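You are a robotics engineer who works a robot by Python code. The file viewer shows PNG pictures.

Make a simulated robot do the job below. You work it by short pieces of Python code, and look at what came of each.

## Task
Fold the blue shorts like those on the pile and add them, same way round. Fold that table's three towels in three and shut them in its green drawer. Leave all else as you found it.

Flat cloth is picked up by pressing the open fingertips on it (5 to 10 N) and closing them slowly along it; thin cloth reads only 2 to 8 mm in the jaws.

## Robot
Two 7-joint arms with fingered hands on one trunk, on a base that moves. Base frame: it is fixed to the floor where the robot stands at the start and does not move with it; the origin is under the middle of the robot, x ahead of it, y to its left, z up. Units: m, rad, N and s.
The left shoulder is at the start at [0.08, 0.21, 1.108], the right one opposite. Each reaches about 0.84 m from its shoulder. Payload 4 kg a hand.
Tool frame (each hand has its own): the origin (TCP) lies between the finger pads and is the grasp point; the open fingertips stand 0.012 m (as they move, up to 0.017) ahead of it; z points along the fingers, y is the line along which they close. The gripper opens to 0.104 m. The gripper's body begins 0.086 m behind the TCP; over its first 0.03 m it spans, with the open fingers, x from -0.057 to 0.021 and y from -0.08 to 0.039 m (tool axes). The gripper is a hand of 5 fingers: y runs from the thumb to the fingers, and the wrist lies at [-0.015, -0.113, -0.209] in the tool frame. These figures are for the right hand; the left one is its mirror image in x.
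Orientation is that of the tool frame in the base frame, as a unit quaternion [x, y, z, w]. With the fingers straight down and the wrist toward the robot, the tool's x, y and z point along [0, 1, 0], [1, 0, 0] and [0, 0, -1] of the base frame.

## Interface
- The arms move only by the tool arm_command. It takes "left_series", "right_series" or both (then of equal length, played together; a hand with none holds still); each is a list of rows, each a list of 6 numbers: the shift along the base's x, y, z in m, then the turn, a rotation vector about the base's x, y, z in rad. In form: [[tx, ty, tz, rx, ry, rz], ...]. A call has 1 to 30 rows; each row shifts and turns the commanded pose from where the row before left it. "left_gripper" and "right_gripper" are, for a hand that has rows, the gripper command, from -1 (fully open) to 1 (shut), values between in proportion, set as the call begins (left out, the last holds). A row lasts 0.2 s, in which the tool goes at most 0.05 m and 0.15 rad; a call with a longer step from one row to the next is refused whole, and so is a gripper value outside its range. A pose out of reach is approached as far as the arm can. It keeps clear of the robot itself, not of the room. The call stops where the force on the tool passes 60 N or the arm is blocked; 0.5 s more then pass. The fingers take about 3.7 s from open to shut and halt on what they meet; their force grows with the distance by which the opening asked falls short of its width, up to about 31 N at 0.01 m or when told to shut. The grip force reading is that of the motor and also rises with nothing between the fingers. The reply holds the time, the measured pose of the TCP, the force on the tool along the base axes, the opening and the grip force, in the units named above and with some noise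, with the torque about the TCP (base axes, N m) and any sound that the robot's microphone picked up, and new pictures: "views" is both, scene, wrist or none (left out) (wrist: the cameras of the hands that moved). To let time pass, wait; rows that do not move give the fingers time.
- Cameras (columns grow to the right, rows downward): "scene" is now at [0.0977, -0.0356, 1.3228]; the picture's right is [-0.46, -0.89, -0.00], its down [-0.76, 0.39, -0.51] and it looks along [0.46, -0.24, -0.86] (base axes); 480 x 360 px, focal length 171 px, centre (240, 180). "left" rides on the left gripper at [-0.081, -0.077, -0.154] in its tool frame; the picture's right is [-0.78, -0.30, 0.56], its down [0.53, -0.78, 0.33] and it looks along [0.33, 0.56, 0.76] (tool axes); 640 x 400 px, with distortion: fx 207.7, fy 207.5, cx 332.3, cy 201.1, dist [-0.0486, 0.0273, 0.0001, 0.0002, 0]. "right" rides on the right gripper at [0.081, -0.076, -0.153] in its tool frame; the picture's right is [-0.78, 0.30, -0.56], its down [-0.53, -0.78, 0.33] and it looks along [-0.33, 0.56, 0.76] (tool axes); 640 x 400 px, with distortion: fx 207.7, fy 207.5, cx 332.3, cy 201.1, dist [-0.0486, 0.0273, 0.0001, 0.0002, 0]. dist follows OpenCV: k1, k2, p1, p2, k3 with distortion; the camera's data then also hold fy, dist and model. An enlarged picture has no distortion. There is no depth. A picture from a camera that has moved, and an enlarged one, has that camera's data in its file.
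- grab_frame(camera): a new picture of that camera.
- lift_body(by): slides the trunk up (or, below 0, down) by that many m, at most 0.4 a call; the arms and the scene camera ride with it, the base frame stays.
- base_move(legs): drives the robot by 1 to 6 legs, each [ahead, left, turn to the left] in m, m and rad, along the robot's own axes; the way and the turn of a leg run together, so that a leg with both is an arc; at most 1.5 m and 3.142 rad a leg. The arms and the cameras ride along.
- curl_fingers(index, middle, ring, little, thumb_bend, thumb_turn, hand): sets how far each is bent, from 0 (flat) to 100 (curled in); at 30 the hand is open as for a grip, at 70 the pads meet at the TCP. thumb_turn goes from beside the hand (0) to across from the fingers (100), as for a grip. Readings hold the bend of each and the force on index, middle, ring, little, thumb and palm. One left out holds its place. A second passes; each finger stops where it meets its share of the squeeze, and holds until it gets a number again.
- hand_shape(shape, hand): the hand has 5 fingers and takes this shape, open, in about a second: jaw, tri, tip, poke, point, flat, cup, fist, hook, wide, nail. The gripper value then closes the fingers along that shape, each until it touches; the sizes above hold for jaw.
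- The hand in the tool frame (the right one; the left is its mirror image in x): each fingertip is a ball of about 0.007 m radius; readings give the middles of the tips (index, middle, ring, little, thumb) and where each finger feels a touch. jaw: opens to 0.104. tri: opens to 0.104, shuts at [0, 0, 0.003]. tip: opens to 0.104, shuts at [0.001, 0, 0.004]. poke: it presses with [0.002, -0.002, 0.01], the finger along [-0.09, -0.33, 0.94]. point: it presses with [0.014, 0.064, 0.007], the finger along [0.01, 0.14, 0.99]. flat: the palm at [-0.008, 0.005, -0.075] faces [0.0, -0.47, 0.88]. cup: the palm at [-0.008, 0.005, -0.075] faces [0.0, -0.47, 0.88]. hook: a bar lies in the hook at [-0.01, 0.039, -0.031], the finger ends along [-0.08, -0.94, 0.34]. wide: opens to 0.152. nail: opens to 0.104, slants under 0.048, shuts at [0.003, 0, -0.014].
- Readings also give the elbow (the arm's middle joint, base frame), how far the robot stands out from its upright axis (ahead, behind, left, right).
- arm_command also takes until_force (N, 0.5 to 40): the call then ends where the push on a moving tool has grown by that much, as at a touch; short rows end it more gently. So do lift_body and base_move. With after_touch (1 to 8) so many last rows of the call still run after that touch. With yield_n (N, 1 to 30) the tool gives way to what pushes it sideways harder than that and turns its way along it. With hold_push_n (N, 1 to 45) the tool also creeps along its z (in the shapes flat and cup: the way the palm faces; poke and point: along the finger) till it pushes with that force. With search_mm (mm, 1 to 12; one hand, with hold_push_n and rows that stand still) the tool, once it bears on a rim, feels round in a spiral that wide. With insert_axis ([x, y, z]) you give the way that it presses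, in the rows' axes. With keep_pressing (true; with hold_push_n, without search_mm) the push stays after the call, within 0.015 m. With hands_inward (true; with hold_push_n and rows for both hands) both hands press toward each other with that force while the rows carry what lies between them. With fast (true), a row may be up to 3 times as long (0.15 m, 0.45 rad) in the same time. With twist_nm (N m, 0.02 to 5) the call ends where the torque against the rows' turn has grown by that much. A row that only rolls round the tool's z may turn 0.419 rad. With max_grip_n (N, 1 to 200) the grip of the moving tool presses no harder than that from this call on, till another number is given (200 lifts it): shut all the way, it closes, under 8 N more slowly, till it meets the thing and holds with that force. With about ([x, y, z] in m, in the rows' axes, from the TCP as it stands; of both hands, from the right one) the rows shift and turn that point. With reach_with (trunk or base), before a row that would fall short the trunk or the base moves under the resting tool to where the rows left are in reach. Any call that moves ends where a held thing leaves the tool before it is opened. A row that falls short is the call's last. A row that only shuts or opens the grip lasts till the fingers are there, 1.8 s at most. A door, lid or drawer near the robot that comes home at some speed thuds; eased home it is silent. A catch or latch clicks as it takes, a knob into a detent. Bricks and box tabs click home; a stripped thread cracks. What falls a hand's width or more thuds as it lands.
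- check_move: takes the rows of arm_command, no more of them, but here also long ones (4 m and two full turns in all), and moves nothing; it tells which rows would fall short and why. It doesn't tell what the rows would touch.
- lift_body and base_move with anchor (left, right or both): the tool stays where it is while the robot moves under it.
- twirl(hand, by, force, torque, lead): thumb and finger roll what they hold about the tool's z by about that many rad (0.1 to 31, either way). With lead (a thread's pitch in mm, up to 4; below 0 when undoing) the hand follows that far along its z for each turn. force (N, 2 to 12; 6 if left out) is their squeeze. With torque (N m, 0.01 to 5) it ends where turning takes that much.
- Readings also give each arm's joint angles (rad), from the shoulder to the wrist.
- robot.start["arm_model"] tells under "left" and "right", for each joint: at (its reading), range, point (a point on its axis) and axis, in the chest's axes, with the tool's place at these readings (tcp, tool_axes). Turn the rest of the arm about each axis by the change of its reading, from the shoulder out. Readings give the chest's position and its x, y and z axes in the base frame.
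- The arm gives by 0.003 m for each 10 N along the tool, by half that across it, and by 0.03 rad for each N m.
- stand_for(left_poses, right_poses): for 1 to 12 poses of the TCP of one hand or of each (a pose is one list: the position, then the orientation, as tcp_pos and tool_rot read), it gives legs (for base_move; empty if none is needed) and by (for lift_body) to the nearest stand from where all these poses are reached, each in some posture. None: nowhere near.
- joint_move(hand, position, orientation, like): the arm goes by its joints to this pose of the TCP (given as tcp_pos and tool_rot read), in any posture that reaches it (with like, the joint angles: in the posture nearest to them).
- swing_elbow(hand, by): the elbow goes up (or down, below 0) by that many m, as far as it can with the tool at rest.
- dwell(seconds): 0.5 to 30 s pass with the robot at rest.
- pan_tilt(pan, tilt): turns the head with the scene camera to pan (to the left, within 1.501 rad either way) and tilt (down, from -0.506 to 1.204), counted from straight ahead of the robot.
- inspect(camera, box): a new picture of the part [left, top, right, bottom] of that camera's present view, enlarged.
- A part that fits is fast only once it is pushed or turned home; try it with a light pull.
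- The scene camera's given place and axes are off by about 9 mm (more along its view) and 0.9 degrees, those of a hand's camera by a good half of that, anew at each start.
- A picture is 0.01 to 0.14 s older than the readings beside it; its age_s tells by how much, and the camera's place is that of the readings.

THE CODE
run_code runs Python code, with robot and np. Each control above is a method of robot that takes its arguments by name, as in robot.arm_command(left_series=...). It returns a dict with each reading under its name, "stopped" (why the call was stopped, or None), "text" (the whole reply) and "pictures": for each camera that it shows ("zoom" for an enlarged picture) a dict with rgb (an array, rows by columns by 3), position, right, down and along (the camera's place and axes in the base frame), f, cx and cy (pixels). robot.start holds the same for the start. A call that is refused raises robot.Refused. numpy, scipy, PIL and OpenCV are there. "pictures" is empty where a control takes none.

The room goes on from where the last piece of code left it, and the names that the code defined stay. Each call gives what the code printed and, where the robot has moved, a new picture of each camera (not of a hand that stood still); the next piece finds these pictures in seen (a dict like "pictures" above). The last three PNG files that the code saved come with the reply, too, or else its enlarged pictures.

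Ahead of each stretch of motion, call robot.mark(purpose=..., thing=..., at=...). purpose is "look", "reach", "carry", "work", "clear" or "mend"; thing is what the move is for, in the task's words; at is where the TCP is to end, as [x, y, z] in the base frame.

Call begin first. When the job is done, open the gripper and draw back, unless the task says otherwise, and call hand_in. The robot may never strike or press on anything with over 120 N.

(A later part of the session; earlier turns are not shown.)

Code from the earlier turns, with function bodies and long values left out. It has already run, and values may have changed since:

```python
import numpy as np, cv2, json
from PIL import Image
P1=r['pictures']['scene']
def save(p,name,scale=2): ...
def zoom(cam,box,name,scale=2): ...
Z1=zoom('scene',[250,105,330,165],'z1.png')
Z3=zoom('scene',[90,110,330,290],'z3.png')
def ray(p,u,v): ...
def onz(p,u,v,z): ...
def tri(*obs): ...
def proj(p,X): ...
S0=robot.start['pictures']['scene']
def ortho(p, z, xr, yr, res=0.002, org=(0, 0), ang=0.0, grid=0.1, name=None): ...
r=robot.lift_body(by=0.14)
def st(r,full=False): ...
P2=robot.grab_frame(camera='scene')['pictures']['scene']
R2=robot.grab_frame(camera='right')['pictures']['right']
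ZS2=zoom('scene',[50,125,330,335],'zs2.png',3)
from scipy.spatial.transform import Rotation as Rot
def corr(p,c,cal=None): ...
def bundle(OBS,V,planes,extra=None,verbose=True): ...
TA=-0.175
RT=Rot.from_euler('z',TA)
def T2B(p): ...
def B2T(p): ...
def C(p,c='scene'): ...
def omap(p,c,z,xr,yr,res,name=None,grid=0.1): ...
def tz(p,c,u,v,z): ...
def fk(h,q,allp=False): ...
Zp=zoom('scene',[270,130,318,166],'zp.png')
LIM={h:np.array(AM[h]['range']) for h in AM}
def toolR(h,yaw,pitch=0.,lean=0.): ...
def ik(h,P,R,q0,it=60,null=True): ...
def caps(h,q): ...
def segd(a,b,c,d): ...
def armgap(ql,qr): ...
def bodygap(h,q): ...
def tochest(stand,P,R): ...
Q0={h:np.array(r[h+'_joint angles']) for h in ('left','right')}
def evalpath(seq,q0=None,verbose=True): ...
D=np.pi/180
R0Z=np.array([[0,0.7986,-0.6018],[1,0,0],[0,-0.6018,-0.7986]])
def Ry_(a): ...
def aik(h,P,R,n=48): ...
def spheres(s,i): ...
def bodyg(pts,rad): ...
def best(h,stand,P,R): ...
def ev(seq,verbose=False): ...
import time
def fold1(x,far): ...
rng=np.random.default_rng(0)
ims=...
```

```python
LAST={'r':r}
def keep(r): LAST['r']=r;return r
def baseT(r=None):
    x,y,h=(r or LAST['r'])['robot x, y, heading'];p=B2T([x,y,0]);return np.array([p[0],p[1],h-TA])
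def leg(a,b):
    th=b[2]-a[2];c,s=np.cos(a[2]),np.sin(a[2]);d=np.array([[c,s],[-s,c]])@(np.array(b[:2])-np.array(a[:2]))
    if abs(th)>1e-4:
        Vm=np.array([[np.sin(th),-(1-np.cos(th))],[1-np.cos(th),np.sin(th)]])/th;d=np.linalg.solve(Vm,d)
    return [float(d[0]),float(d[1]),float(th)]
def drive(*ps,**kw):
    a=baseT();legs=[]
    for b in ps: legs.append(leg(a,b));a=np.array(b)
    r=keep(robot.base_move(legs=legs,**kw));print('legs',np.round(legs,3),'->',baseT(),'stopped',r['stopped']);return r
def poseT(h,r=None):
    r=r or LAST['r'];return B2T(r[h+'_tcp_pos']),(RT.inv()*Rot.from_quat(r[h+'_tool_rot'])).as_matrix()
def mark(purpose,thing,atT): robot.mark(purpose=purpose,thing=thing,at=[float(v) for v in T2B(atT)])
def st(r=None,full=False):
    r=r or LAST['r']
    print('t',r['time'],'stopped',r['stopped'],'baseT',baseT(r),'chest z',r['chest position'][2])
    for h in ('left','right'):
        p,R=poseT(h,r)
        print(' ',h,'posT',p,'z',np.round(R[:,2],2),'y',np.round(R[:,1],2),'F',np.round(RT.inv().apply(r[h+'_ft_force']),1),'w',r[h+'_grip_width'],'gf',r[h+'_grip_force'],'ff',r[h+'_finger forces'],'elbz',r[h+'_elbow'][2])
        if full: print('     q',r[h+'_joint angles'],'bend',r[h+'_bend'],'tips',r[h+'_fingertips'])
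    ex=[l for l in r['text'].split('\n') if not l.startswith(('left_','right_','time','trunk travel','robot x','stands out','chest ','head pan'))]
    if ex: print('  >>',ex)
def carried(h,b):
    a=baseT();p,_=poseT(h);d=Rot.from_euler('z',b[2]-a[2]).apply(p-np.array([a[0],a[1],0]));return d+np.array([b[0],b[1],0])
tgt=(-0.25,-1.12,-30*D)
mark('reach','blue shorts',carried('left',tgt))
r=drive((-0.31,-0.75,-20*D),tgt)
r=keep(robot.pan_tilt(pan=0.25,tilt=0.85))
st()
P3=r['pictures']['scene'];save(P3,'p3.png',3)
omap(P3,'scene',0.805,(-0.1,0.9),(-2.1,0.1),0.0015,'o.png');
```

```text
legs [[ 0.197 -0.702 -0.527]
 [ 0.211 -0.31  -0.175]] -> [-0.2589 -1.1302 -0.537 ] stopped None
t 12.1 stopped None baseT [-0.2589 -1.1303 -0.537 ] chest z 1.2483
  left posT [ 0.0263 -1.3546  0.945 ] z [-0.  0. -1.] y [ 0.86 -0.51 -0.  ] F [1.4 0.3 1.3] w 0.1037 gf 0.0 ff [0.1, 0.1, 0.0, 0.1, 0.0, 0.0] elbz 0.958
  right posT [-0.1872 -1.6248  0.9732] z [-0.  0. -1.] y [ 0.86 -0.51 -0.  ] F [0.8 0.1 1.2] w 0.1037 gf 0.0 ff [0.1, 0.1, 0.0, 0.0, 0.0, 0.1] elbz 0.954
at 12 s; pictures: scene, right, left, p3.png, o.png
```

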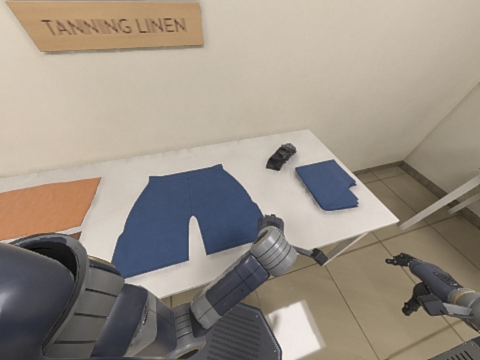

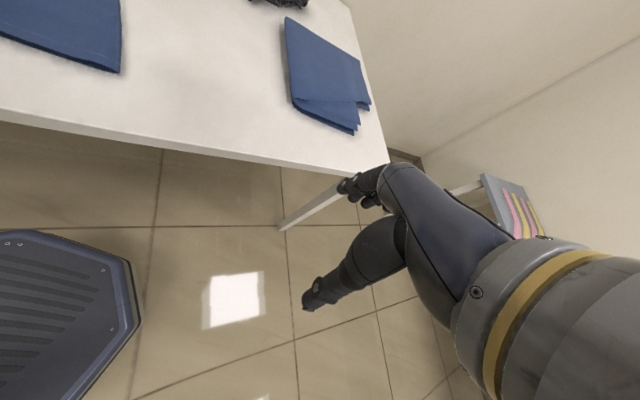

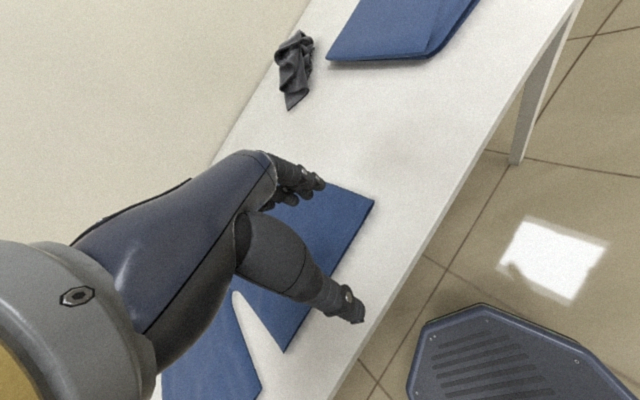

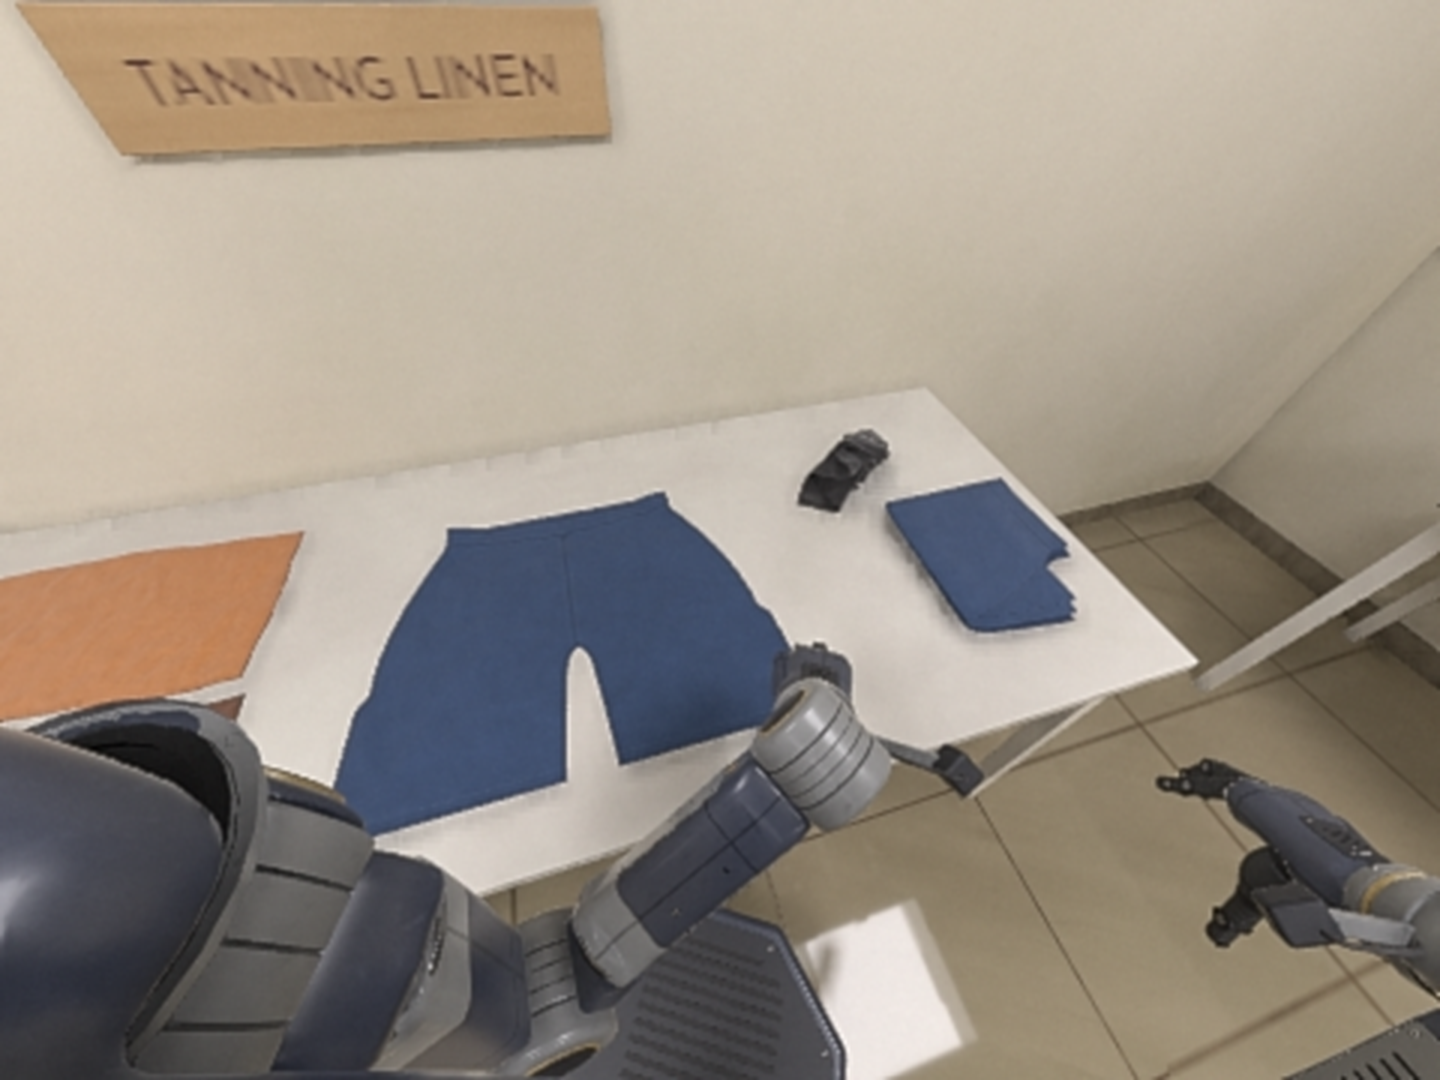

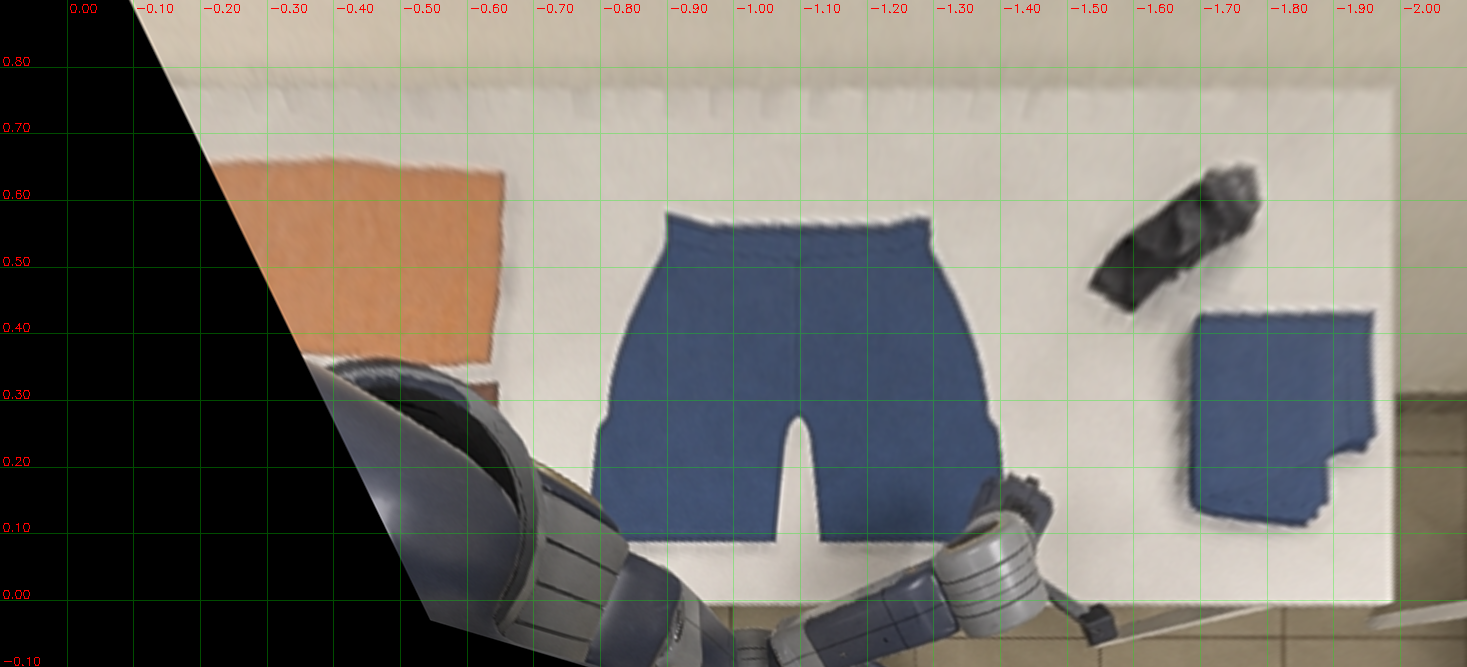

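```python
Za=zoom('scene',[282,150,370,216],'za.png')
Zb=zoom('right',[255,5,405,145],'zb.png')
Zc=zoom('left',[300,0,490,90],'zc.png')
```

```text
at 12 s; pictures: za.png, zb.png, zc.png
```

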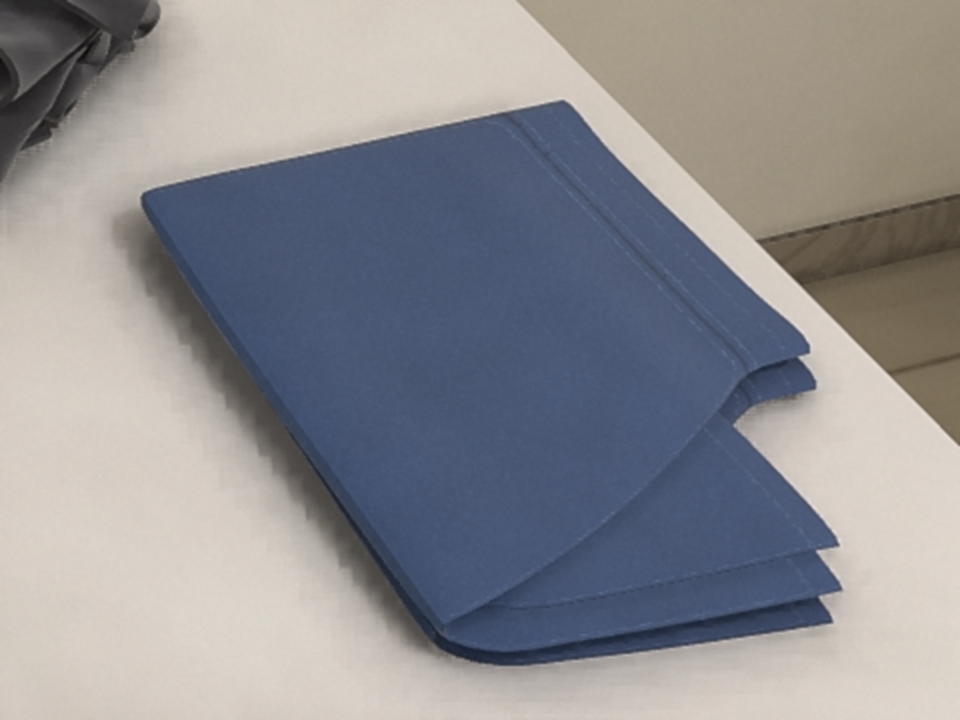

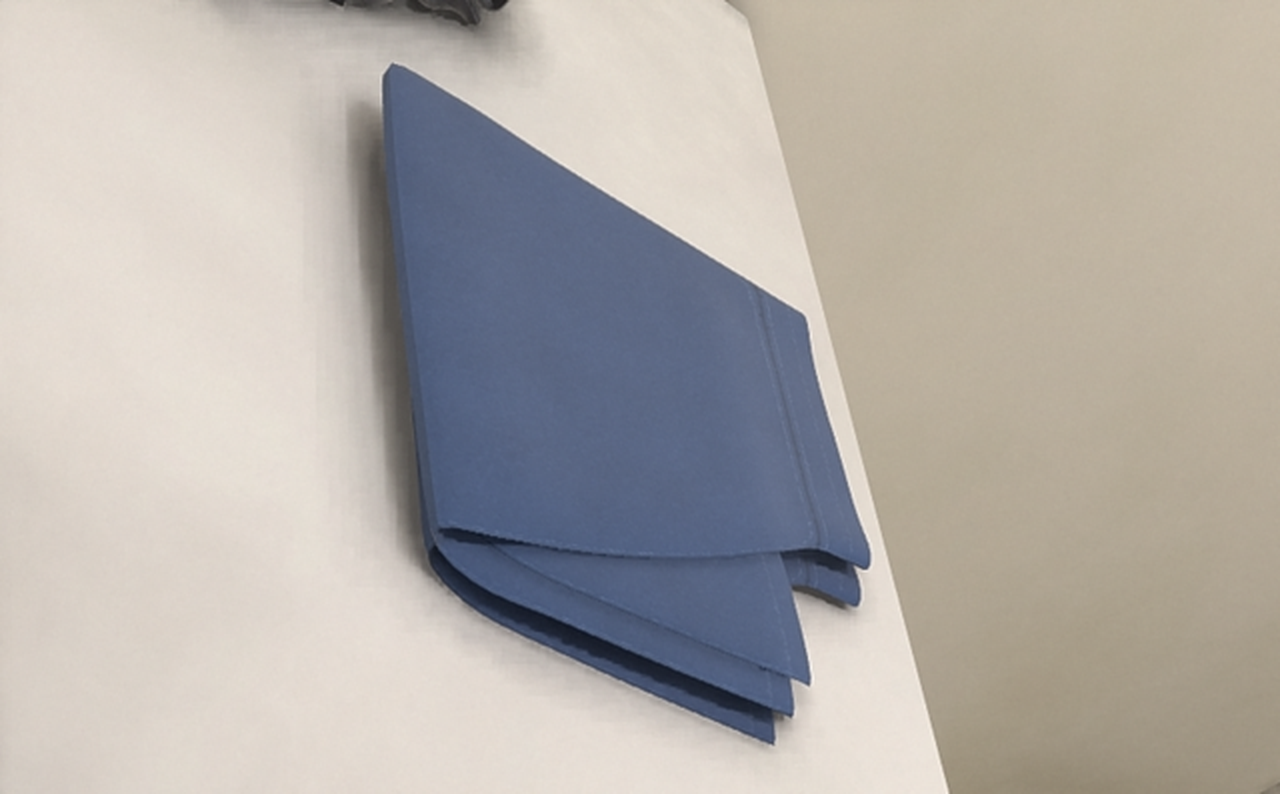

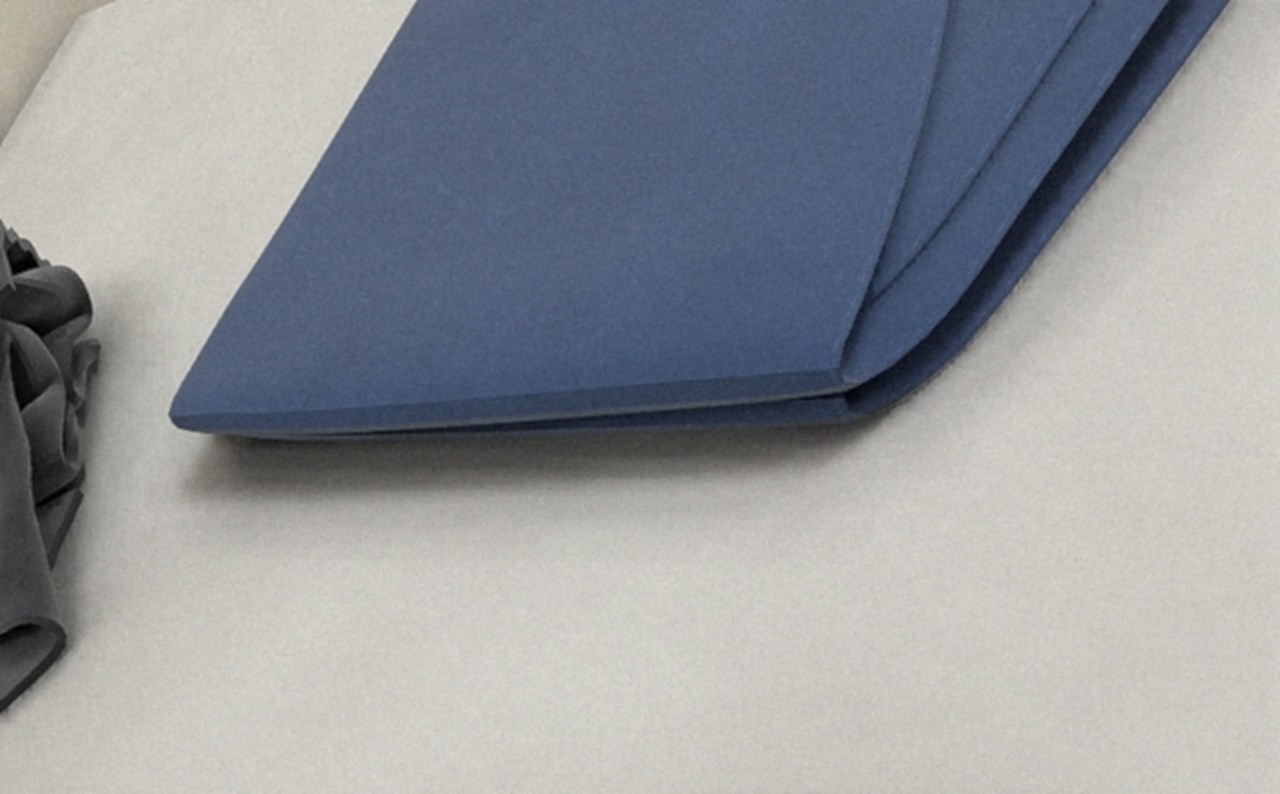

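```python
Zd=zoom('scene',[105,145,285,280],'zd.png',3)
Ze=zoom('right',[0,0,150,95],'ze.png')
Zf=zoom('left',[245,20,345,120],'zf.png')
```

```text
at 12 s; pictures: zd.png, ze.png, zf.png
```

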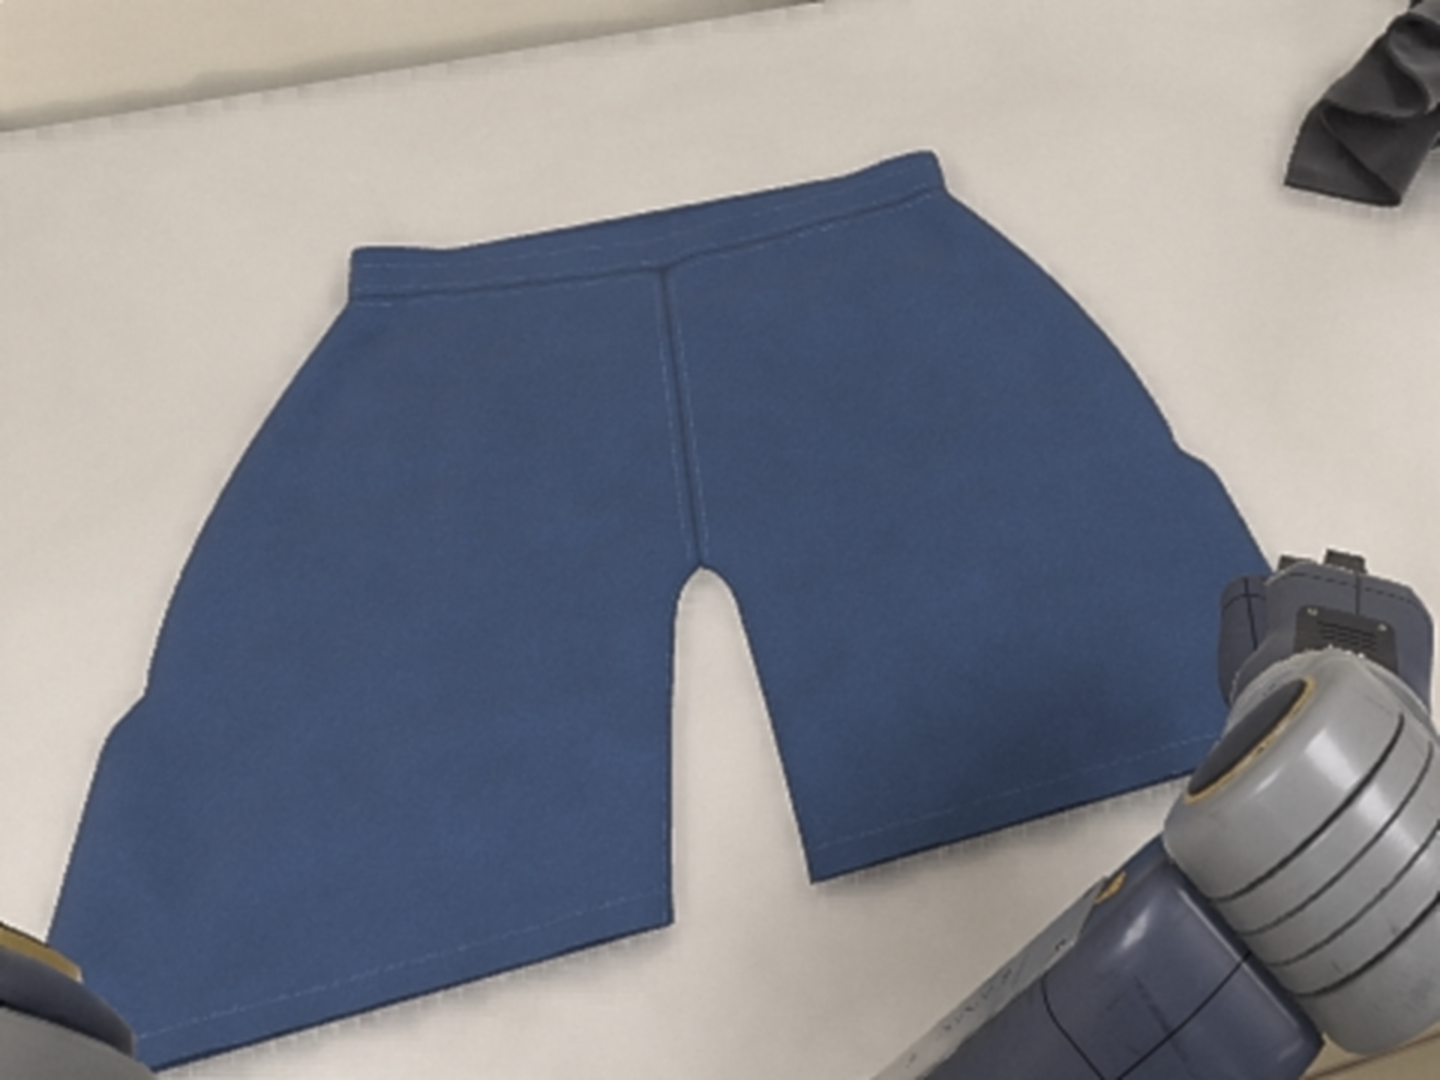

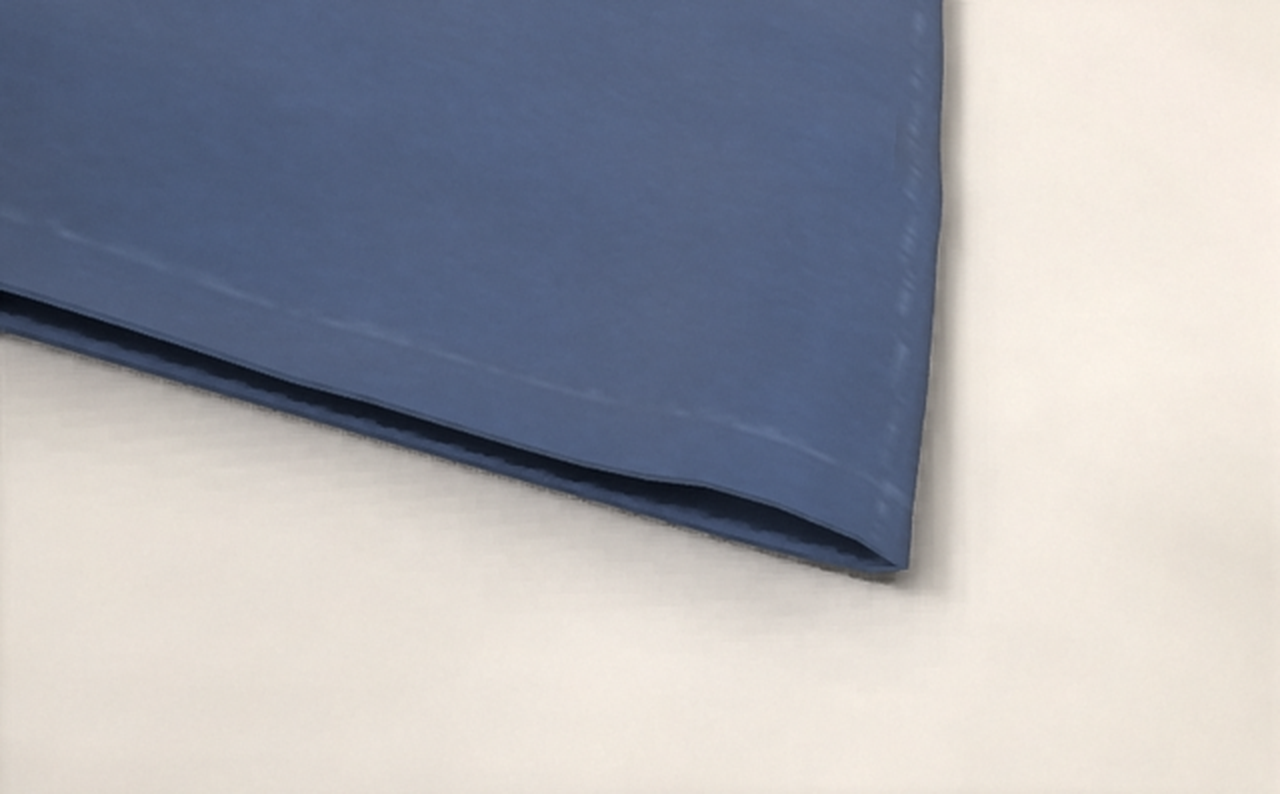

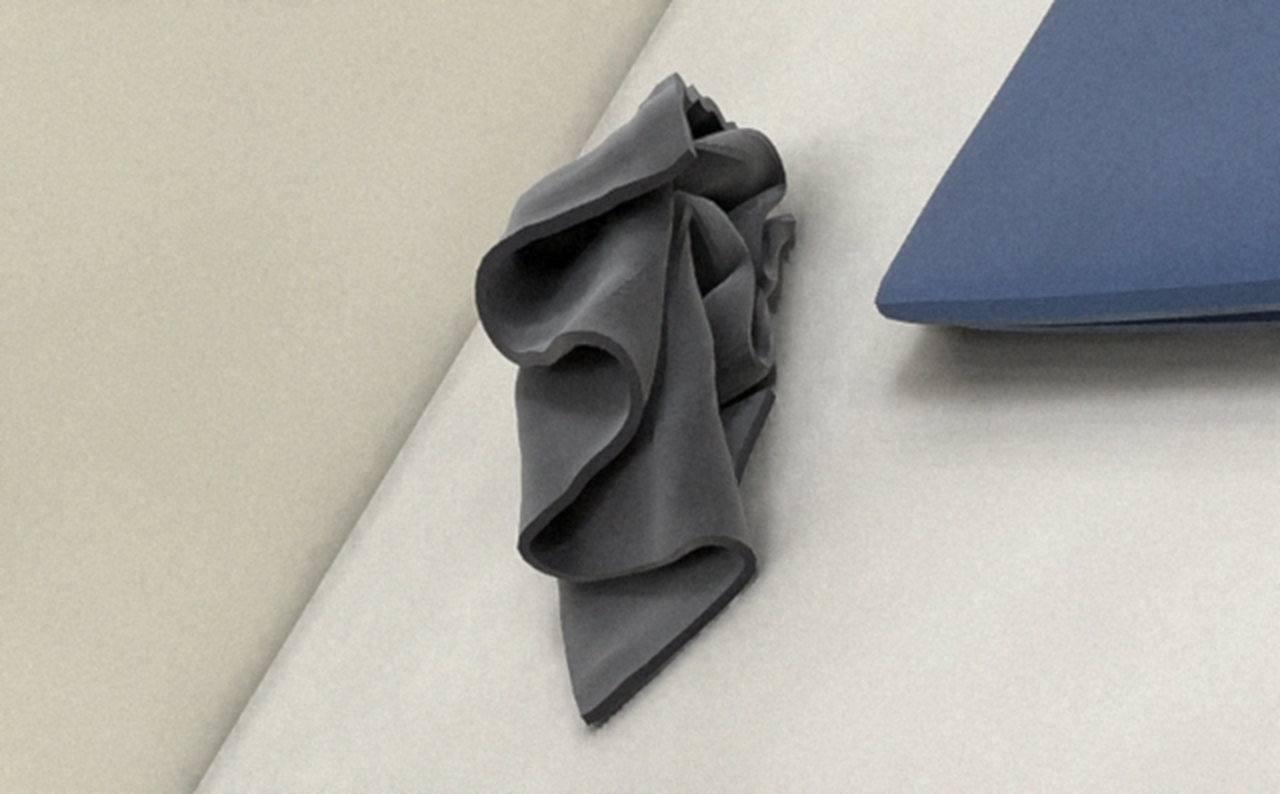

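```python
def triT(*obs):
    x,e=tri(*[(corr(p,c),u/s,v/s) for p,c,s,u,v in obs]);return B2T(x),np.round(e,4)
A=(Za,'scene',2);B=(Zb,'right',2);Cc=(Zc,'left',2);Pp=(Zp,'scene',2);Z1_=(Z1,'scene',2)
print('far-left top',triT(A+(143,196),B+(390,66),Cc+(170,413),Pp+(162,280)))
print('far-right top',triT(A+(565,100),B+(806,316),Pp+(381,150)))
print('waist near top',triT(A+(809,352),B+(868,568),Pp+(692,238)))
print('waist near low',triT(A+(816,388),B+(858,605),Pp+(707,265)))
print('hem1',triT(A+(839,545),B+(810,685),Pp+(818,322)))
print('hem2',triT(A+(842,590),B+(793,716),Pp+(843,345)))
print('hem3',triT(A+(832,622),B+(774,744),Pp+(847,377)))
print('near-left top',triT(A+(444,624),B+(438,529),Cc+(840,368),Pp+(645,431)))
for z in (0.825,):
    print([tz(Za,'scene',u/2,v/2,z) for u,v in [(722,418),(839,545)]])
print('hem corner R',triT((Ze,'right',2,908,569),(seen['left'],'left',1,374,200),(ZS2,'scene',3,1261,207)))
for n,uv in dict(waistL=(353,250),waistR=(932,152),bandL=(350,298),bandR=(945,192),crotch=(700,567),bandC=(663,268),inL=(672,922),inR=(812,882),hipR=(1075,300),hipL=(250,440)).items(): print(n,tz(Zd,'scene',uv[0]/3,uv[1]/3,0.808))
print('waistR',triT((Zd,'scene',3,932,152),(ZS2,'scene',3,993,145)),'waistL',triT((Zd,'scene',3,353,250),(ZS2,'scene',3,838,218)))
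a=omap(Za,'scene',0.835,(0.0,0.5),(-2.0,-1.6),0.0007,grid=0.05);b=omap(Zb,'right',0.835,(0.0,0.5),(-2.0,-1.6),0.0007,grid=0.05)
Image.fromarray(np.hstack([a,b])).save('o.png')
```

```text
far-left top (array([ 0.4118, -1.6824,  0.8256]), array([0.0024, 0.0008, 0.0023, 0.0008]))
far-right top (array([ 0.4171, -1.9423,  0.8235]), array([0.0019, 0.0015, 0.0007]))
waist near top (array([ 0.2316, -1.9436,  0.8213]), array([0.0009, 0.0014, 0.001 ]))
waist near low (array([ 0.2204, -1.9471,  0.8068]), array([0.001 , 0.0011, 0.0002]))
hem1 (array([ 0.1355, -1.8779,  0.8198]), array([0.0013, 0.0014, 0.0003]))
hem2 (array([ 0.1168, -1.8656,  0.8161]), array([0.0013, 0.0012, 0.0004]))
hem3 (array([ 0.1102, -1.8644,  0.801 ]), array([0.0014, 0.0015, 0.0003]))
near-left top (array([ 0.1467, -1.6831,  0.8211]), array([0.0019, 0.0006, 0.0014, 0.0005]))
[array([ 0.2069, -1.8696,  0.825 ]), array([ 0.1326, -1.8706,  0.825 ])]
hem corner R (array([ 0.093 , -1.4174,  0.8022]), array([0.0008, 0.0011, 0.0008]))
waistL [ 0.5778 -0.8991  0.808 ]
waistR [ 0.5687 -1.2935  0.808 ]
bandL [ 0.5337 -0.8994  0.808 ]
bandR [ 0.5263 -1.2936  0.808 ]
crotch [ 0.273  -1.0964  0.808 ]
bandC [ 0.5062 -1.0968  0.808 ]
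inL [ 0.0873 -1.0637  0.808 ]
inR [ 0.087  -1.1296  0.808 ]
hipR [ 0.4055 -1.3539  0.808 ]
hipL [ 0.432  -0.8484  0.808 ]
waistR (array([ 0.5697, -1.2938,  0.8062]), array([0.0007, 0.0007])) waistL (array([ 0.566 , -0.9036,  0.8189]), array([0.0001, 0.0001]))
at 12 s; pictures: o.png
```

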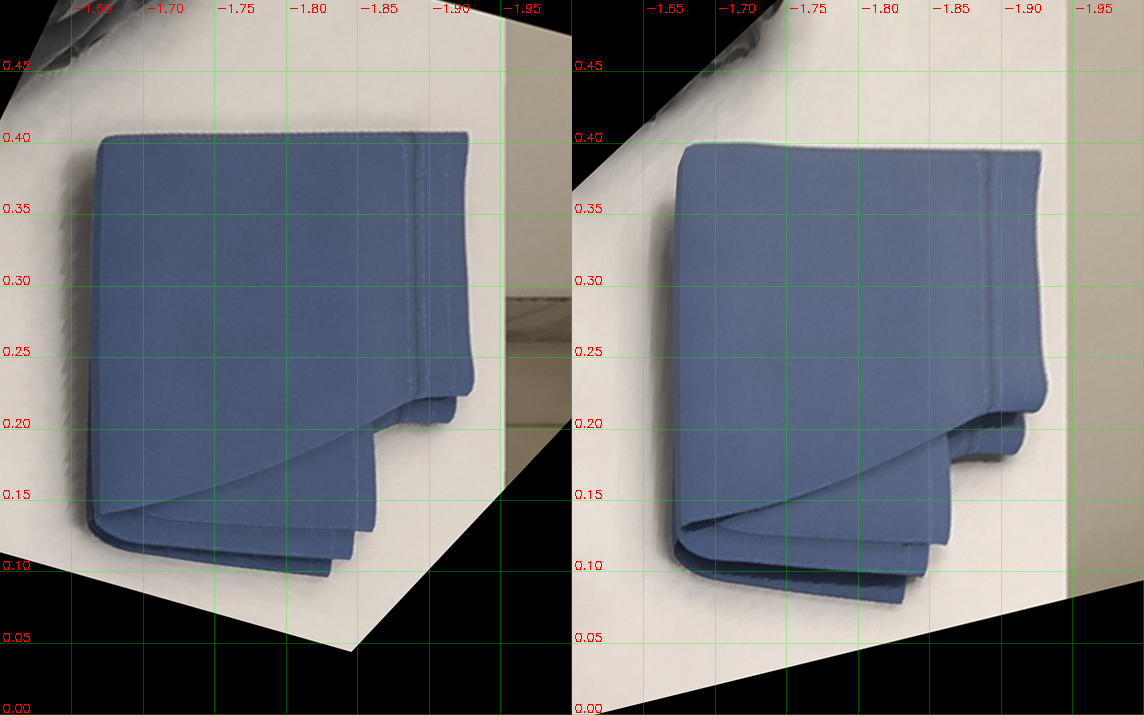

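```python
def fold1(x,far):
    psi,Y0,dY,zc,ln,pf1,pn1,yn,yf=x
    near='right' if far=='left' else 'left'
    s0=(-0.23,Y0,psi*D,zc);s1=(-0.23,Y0-dY,psi*D,zc);seq=[]
    Yc=-1.097
    for stand,fy,fz,ny,nz,k in [(s0,0.18,0.81,0.29,0.81,0),(s0,min(dY/2,0.13),0.92,dY/2,0.99,0.3),(s1,min(dY/2,0.13)-dY,0.92,-dY/2,0.99,0.3),(s1,-0.17,0.83,-0.28,0.83,1)]:
        d={far:([0.52,Yc+fy,fz],toolR(far,yf*D,k*pf1*D*np.sign(yf),ln*D)),near:([0.125,Yc+ny,nz],toolR(near,yn*D,k*pn1*D*np.sign(yn),0))}
        seq.append((stand,d['left'],d['right']))
    return seq
for far,yn0,yf0 in [('left',90,-90),('left',90,90),('right',-90,90)]:
    t0=time.time();bs=(-2,None);sgn=-1 if far=='left' else 1
    for k in range(4000):
        if k<1500 or bs[0]<-0.9: x=np.array([sgn*rng.uniform(10,60),rng.uniform(-1.4,-0.5),rng.uniform(0.24,0.30),rng.uniform(1.12,1.3),rng.uniform(0,15),25,35,yn0+rng.uniform(-10,10),yf0+rng.uniform(-12,12)])
        else:
            x=bs[1]+rng.normal(size=9)*np.array([4,.03,.02,.015,3,0,0,4,4]);x[2]=np.clip(x[2],0.2,0.30);x[4]=np.clip(x[4],0,15);x[7]=np.clip(x[7],yn0-10,yn0+10);x[8]=np.clip(x[8],yf0-12,yf0+12)
        s=ev(fold1(x,far))
        if s>bs[0]:bs=(s,x)
    print(far,yn0,yf0,bs,time.time()-t0)
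    if bs[1] is not None: ev(fold1(bs[1],far),True)
```

```text
left 90 -90 (np.float64(0.05674975047549545), array([ -46.1534,   -0.7834,    0.3   ,    1.1095,   15.    ,   25.    ,
         35.    ,   80.    , -102.    ])) 12.731801509857178
d0.546 m0.59 ph0.4 ez0.95 bg0.12 [ 0.8  1.1 -0.4  0.7  1.  -1.4 -1.5] | d0.460 m0.52 ph0.6 ez0.90 bg0.04 [-0.5  0.9 -0.8  1.3  1.1 -1.5 -0.8] gap 0.057
d0.554 m0.45 ph0.4 ez1.02 bg0.12 [ 0.6  1.3 -0.4  0.7  0.9 -1.6 -1.3] | d0.459 m0.31 ph0.7 ez1.00 bg0.08 [-0.1  1.2 -0.8  1.3  1.7 -1.7 -0.9] gap 0.135
d0.554 m0.45 ph0.4 ez1.02 bg0.12 [ 0.6  1.3 -0.4  0.7  0.9 -1.6 -1.3] | d0.459 m0.31 ph0.7 ez1.00 bg0.08 [-0.1  1.2 -0.8  1.3  1.7 -1.7 -0.9] gap 0.135
d0.567 m0.54 ph0.4 ez1.00 bg0.11 [ 0.5  1.2 -0.4  0.5  0.5 -1.5 -1.4] | d0.554 m0.31 ph0.9 ez0.96 bg0.09 [ 0.1  1.1 -1.1  0.7  2.1 -1.7 -1.7] gap 0.265
left 90 90 (np.float64(-0.019051501777465275), array([-76.2336,  -0.9713,   0.2052,   1.0099,   0.    ,  25.    ,
        35.    ,  80.0001,  90.2714])) 19.06992745399475
d0.513 m0.24 ph-0.6 ez0.88 bg0.13 [ 1.   1.2  0.7  1.  -1.3 -1.8  1.2] | d0.562 m0.51 ph1.4 ez1.00 bg-0.04 [-1.4  1.6 -1.4  0.6  1.9 -1.2 -0.9] gap -0.019
d0.540 m0.07 ph-0.6 ez0.95 bg0.13 [ 0.9  1.4  0.6  0.8 -1.5 -1.9  1.2] | d0.555 m0.19 ph0.4 ez0.99 bg-0.02 [-1.1  1.6 -0.4  0.7  1.3 -1.8 -1. ] gap -0.018
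d0.540 m0.07 ph-0.6 ez0.95 bg0.13 [ 0.9  1.4  0.6  0.8 -1.5 -1.9  1.2] | d0.555 m0.19 ph0.4 ez0.99 bg-0.02 [-1.1  1.6 -0.4  0.7  1.3 -1.8 -1. ] gap -0.018
d0.574 m0.08 ph-0.6 ez0.92 bg0.13 [ 0.7  1.3  0.6  0.5 -1.7 -1.9  1.6] | d0.596 m0.21 ph1.1 ez0.96 bg0.02 [-0.8  1.4 -1.1  0.1  2.3 -1.8 -1.7] gap 0.010
right -90 90 (np.float64(0.06187878832289835), array([ 43.0679,  -1.1819,   0.2899,   1.14  ,  15.    ,  25.    ,
        35.    , -80.    ,  78.    ])) 13.048857927322388
d0.534 m0.31 ph0.8 ez0.98 bg0.09 [ 0.2  1.1 -0.9  0.8  1.4 -1.7 -1.6] | d0.567 m0.81 ph0.4 ez0.99 bg0.10 [ 0.4  1.1 -0.4  0.5  0.7 -1.  -0.9] gap 0.235
d0.461 m0.31 ph1.1 ez1.09 bg0.09 [ 0.   1.4 -1.1  1.3  1.7 -1.7 -0.9] | d0.518 m0.78 ph0.4 ez0.98 bg0.11 [ 0.6  1.1 -0.5  0.9  0.8 -1.2 -0.9] gap 0.187
d0.461 m0.31 ph1.1 ez1.09 bg0.09 [ 0.   1.4 -1.1  1.3  1.7 -1.7 -0.9] | d0.518 m0.78 ph0.4 ez0.98 bg0.11 [ 0.6  1.1 -0.5  0.9  0.8 -1.2 -0.9] gap 0.187
d0.487 m0.31 ph1.0 ez1.01 bg0.04 [-0.5  1.1 -1.2  1.1  1.  -1.7 -0.6] | d0.518 m1.13 ph0.4 ez0.92 bg0.10 [ 0.7  0.8 -0.5  0.9  1.2 -0.9 -1.2] gap 0.066
at 12 s; pictures: none, as the robot has not moved
```

```python
from scipy.interpolate import PchipInterpolator
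from scipy.spatial.transform import Slerp
def gval(w): return float(np.clip(1-w/0.052,-1,1))
def plan(left=None,right=None,v=0.04,w=0.13,nmin=1,ease=True,start=None):
    W={h:[(start or {}).get(h) or poseT(h)]+list(x) for h,x in (('left',left),('right',right)) if x is not None}
    for h in W:
        for i in range(1,len(W[h])):
            p,R=W[h][i];W[h][i]=(np.array(p,float),W[h][i-1][1] if R is None else R)
    m=len(next(iter(W.values())));assert all(len(x)==m for x in W.values())
    dt=[max(1e-3,*[max(np.linalg.norm(x[i+1][0]-x[i][0])/v,Rot.from_matrix(x[i+1][1]@x[i][1].T).magnitude()/w) for x in W.values()]) for i in range(m-1)]
    t=np.concatenate([[0],np.cumsum(dt)]);n=max(nmin,int(np.ceil(t[-1]))+(1 if ease and t[-1]>2 else 0))
    while True:
        k=np.ones(n)
        if ease and n>3: k[0]=k[-1]=0.5
        s=np.concatenate([[0],np.cumsum(k)])/k.sum()*t[-1];s[-1]=t[-1];out={};ok=True;poses={}
        for h,x in W.items():
            P=PchipInterpolator(t,np.array([a for a,b in x]))(s) if m>2 else x[0][0]+np.outer(s/t[-1],x[1][0]-x[0][0])
            Rr=Slerp(t,Rot.from_matrix([b for a,b in x]))(s)
            dp=RT.apply(np.diff(P,axis=0));dr=RT.apply((Rr[1:]*Rr[:-1].inv()).as_rotvec())
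            if np.linalg.norm(dp,axis=1).max()>0.0495 or np.linalg.norm(dr,axis=1).max()>0.148: ok=False
            out[h+'_series']=np.hstack([dp,dr]).tolist();poses[h]=(P,Rr.as_matrix())
        if ok: plan.poses=poses;return out
        n+=1
def check(rows):
    n=len(next(iter(rows.values())))
    if n>30:
        k=int(np.ceil(n/30));new={}
        for h,x in rows.items():
            x=np.array(x);o=[]
            for i in range(0,n,k):
                R=Rot.identity()
                for a in x[i:i+k]: R=Rot.from_rotvec(a[3:])*R
                o.append(list(x[i:i+k,:3].sum(0))+list(R.as_rotvec()))
            new[h]=o
        rows=new
    c=robot.check_move(**rows);print('check:',n,'rows;',c['text']);return c
def play(rows,lw=None,rw=None,**kw):
    n=len(next(iter(rows.values())));k=int(np.ceil(n/30));sz=int(np.ceil(n/k))
    for i in range(0,n,sz):
        a={h:x[i:i+sz] for h,x in rows.items()}
        if i==0:
            if lw is not None:a['left_gripper']=gval(lw)
            if rw is not None:a['right_gripper']=gval(rw)
        r=keep(robot.arm_command(**a,**kw))
        if r['stopped']: print('STOPPED',r['stopped']);break
    return r
def go(left=None,right=None,v=0.04,w=0.13,nmin=1,lw=None,rw=None,ease=True,**kw):
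    return play(plan(left,right,v,w,nmin,ease),lw,rw,**kw)
def snap(c): return robot.grab_frame(camera=c)['pictures'][c]
def sizes(c): return (480,360) if c=='scene' else (640,400)
def zoomT(c,ptsT,name=None,pad=1.15,scale=2,base=None):
    p=base or snap(c);uv=proj(corr(p,c),T2B(np.atleast_2d(ptsT)));Wd,H=sizes(c)
    lo,hi=np.nanmin(uv,0),np.nanmax(uv,0);ce=(lo+hi)/2;hw=np.maximum((hi-lo)/2*pad,[Wd/12,H/12])
    box=[int(max(0,ce[0]-hw[0])),int(max(0,ce[1]-hw[1])),int(min(Wd,ce[0]+hw[0])),int(min(H,ce[1]+hw[1]))]
    z=robot.inspect(camera=c,box=box)['pictures']['zoom']
    if name: save(z,name,scale)
    return z
def rectT(xr,yr,z=0.805): return [[x,y,z] for x in xr for y in yr]
mark('reach','blue shorts',carried('right',(-0.225,-1.18,43*D)))
r=drive((-0.225,-1.18,43*D))
r=keep(robot.pan_tilt(pan=-0.55,tilt=0.9))
st(full=True)
RL1=toolR('left',-85*D);RR1=toolR('right',80*D,0,12*D)
rows=plan(left=[([0.125,-0.80,0.95],RL1)],right=[([0.50,-0.92,0.95],RR1)])
check(rows);
```

```text
legs [[ 0.03  -0.057  1.287]] -> [-0.2274 -1.1859  0.749 ] stopped None
t 17.4 stopped None baseT [-0.2274 -1.1858  0.749 ] chest z 1.2483
  left posT [ 0.0676 -0.9699  0.945 ] z [-0.  0. -1.] y [ 0.73  0.68 -0.  ] F [ 0.2  1.2 -0.5] w 0.1037 gf 0.1 ff [0.0, 0.0, 0.0, 0.1, 0.1, 0.0] elbz 0.958
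     q [-1.414, 0.323, 0.525, 1.946, -0.648, -1.716, 0.607] bend [30.0, 30.0, 30.0, 30.0, 30.0, 97.0] tips [[-0.0061, 0.0582, 0.0027], [0.0114, 0.0592, 0.0042], [0.0285, 0.0602, 0.001], [0.0422, 0.0577, -0.0183], [-0.0008, -0.0589, 0.002]]
  right posT [ 0.2674 -1.2506  0.9732] z [-0.  0. -1.] y [ 0.73  0.68 -0.  ] F [0.3 0.8 0.6] w 0.1037 gf 0.0 ff [0.0, 0.0, 0.0, 0.0, 0.0, 0.1] elbz 0.954
     q [1.709, 0.251, -0.773, 2.208, 0.702, -1.848, -0.525] bend [30.0, 30.0, 30.0, 30.0, 30.0, 97.0] tips [[0.0063, 0.0575, 0.0039], [-0.0111, 0.0595, 0.004], [-0.0283, 0.0582, -0.0004], [-0.0428, 0.0577, -0.0191], [-0.0002, -0.0596, 0.0015]]
check: 19 rows; every row is in reach
left fingertips at the last pose, as now bent (base frame): [[0.416, -0.901, 0.948], [0.433, -0.903, 0.947], [0.449, -0.906, 0.951], [0.465, -0.904, 0.97], [0.432, -0.785, 0.949]]
right fingertips at the last pose, as now bent (base frame): [[0.79, -0.971, 0.947], [0.806, -0.976, 0.949], [0.821, -0.981, 0.957], [0.83, -0.987, 0.979], [0.755, -1.083, 0.949]]
at 17 s; pictures: scene, right, left
```

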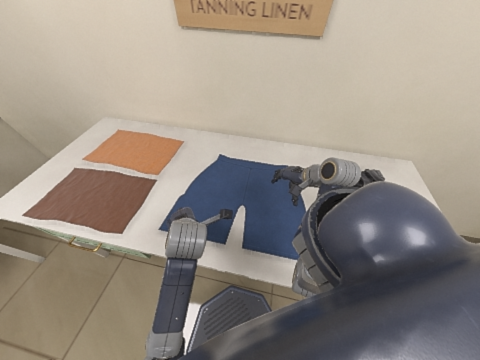

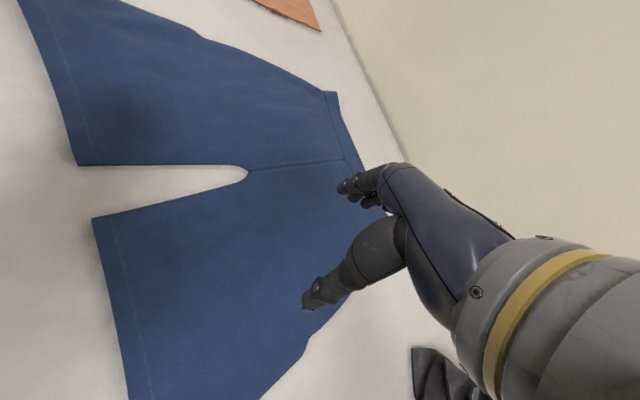

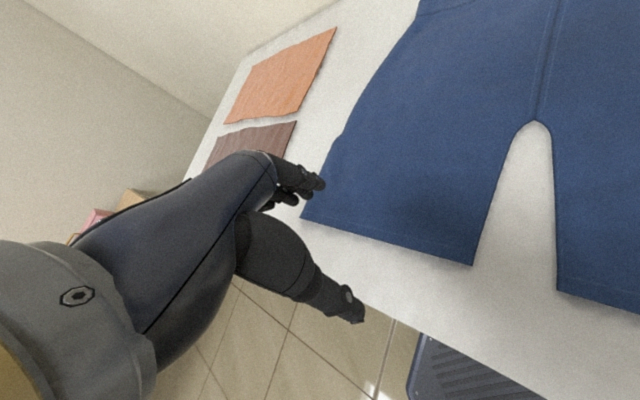

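```python
S4,R4,L4=seen['scene'],seen['right'],seen['left']
Zs4=zoomT('scene',rectT((0.05,0.6),(-1.42,-0.76)),base=S4)
a=omap(Zs4,'scene',0.806,(0.0,0.65),(-1.2,-0.72),0.001,grid=0.05);b=omap(R4,'right',0.806,(0.0,0.65),(-1.2,-0.72),0.001,grid=0.05);c=omap(L4,'left',0.806,(0.0,0.65),(-1.2,-0.72),0.001,grid=0.05)
Image.fromarray(np.hstack([a,b,c])).save('o.png')
print('crotch',triT((R4,'right',1,249,172),(L4,'left',1,537,120.5),(Zd,'scene',3,700,567)))
print('inL',triT((R4,'right',1,77,165),(L4,'left',1,473,265),(Zd,'scene',3,672,922)))
print('inR',triT((R4,'right',1,91.5,218),(L4,'left',1,557.5,290),(Zd,'scene',3,812,882)))
print('waistL',triT((R4,'right',1,337,93),(Zd,'scene',3,353,250),(S4,'scene',1,220,154)))
print('hemL',triT((L4,'left',1,299.5,217.5),(S4,'scene',1,159,229),(Z3,'scene',2,650,294)))
```

```text
crotch (array([ 0.275 , -1.0979,  0.8045]), array([0.0009, 0.002 , 0.0019]))
inL (array([ 0.0884, -1.0646,  0.8069]), array([0.0005, 0.0016, 0.0013]))
inR (array([ 0.0883, -1.1297,  0.8047]), array([0.0003, 0.0003, 0.0003]))
waistL (array([ 0.5728, -0.9028,  0.813 ]), array([0.0016, 0.0017, 0.0017]))
hemL (array([ 0.0897, -0.7813,  0.8088]), array([0.0003, 0.0005, 0.0008]))
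at 17 s; pictures: o.png
```

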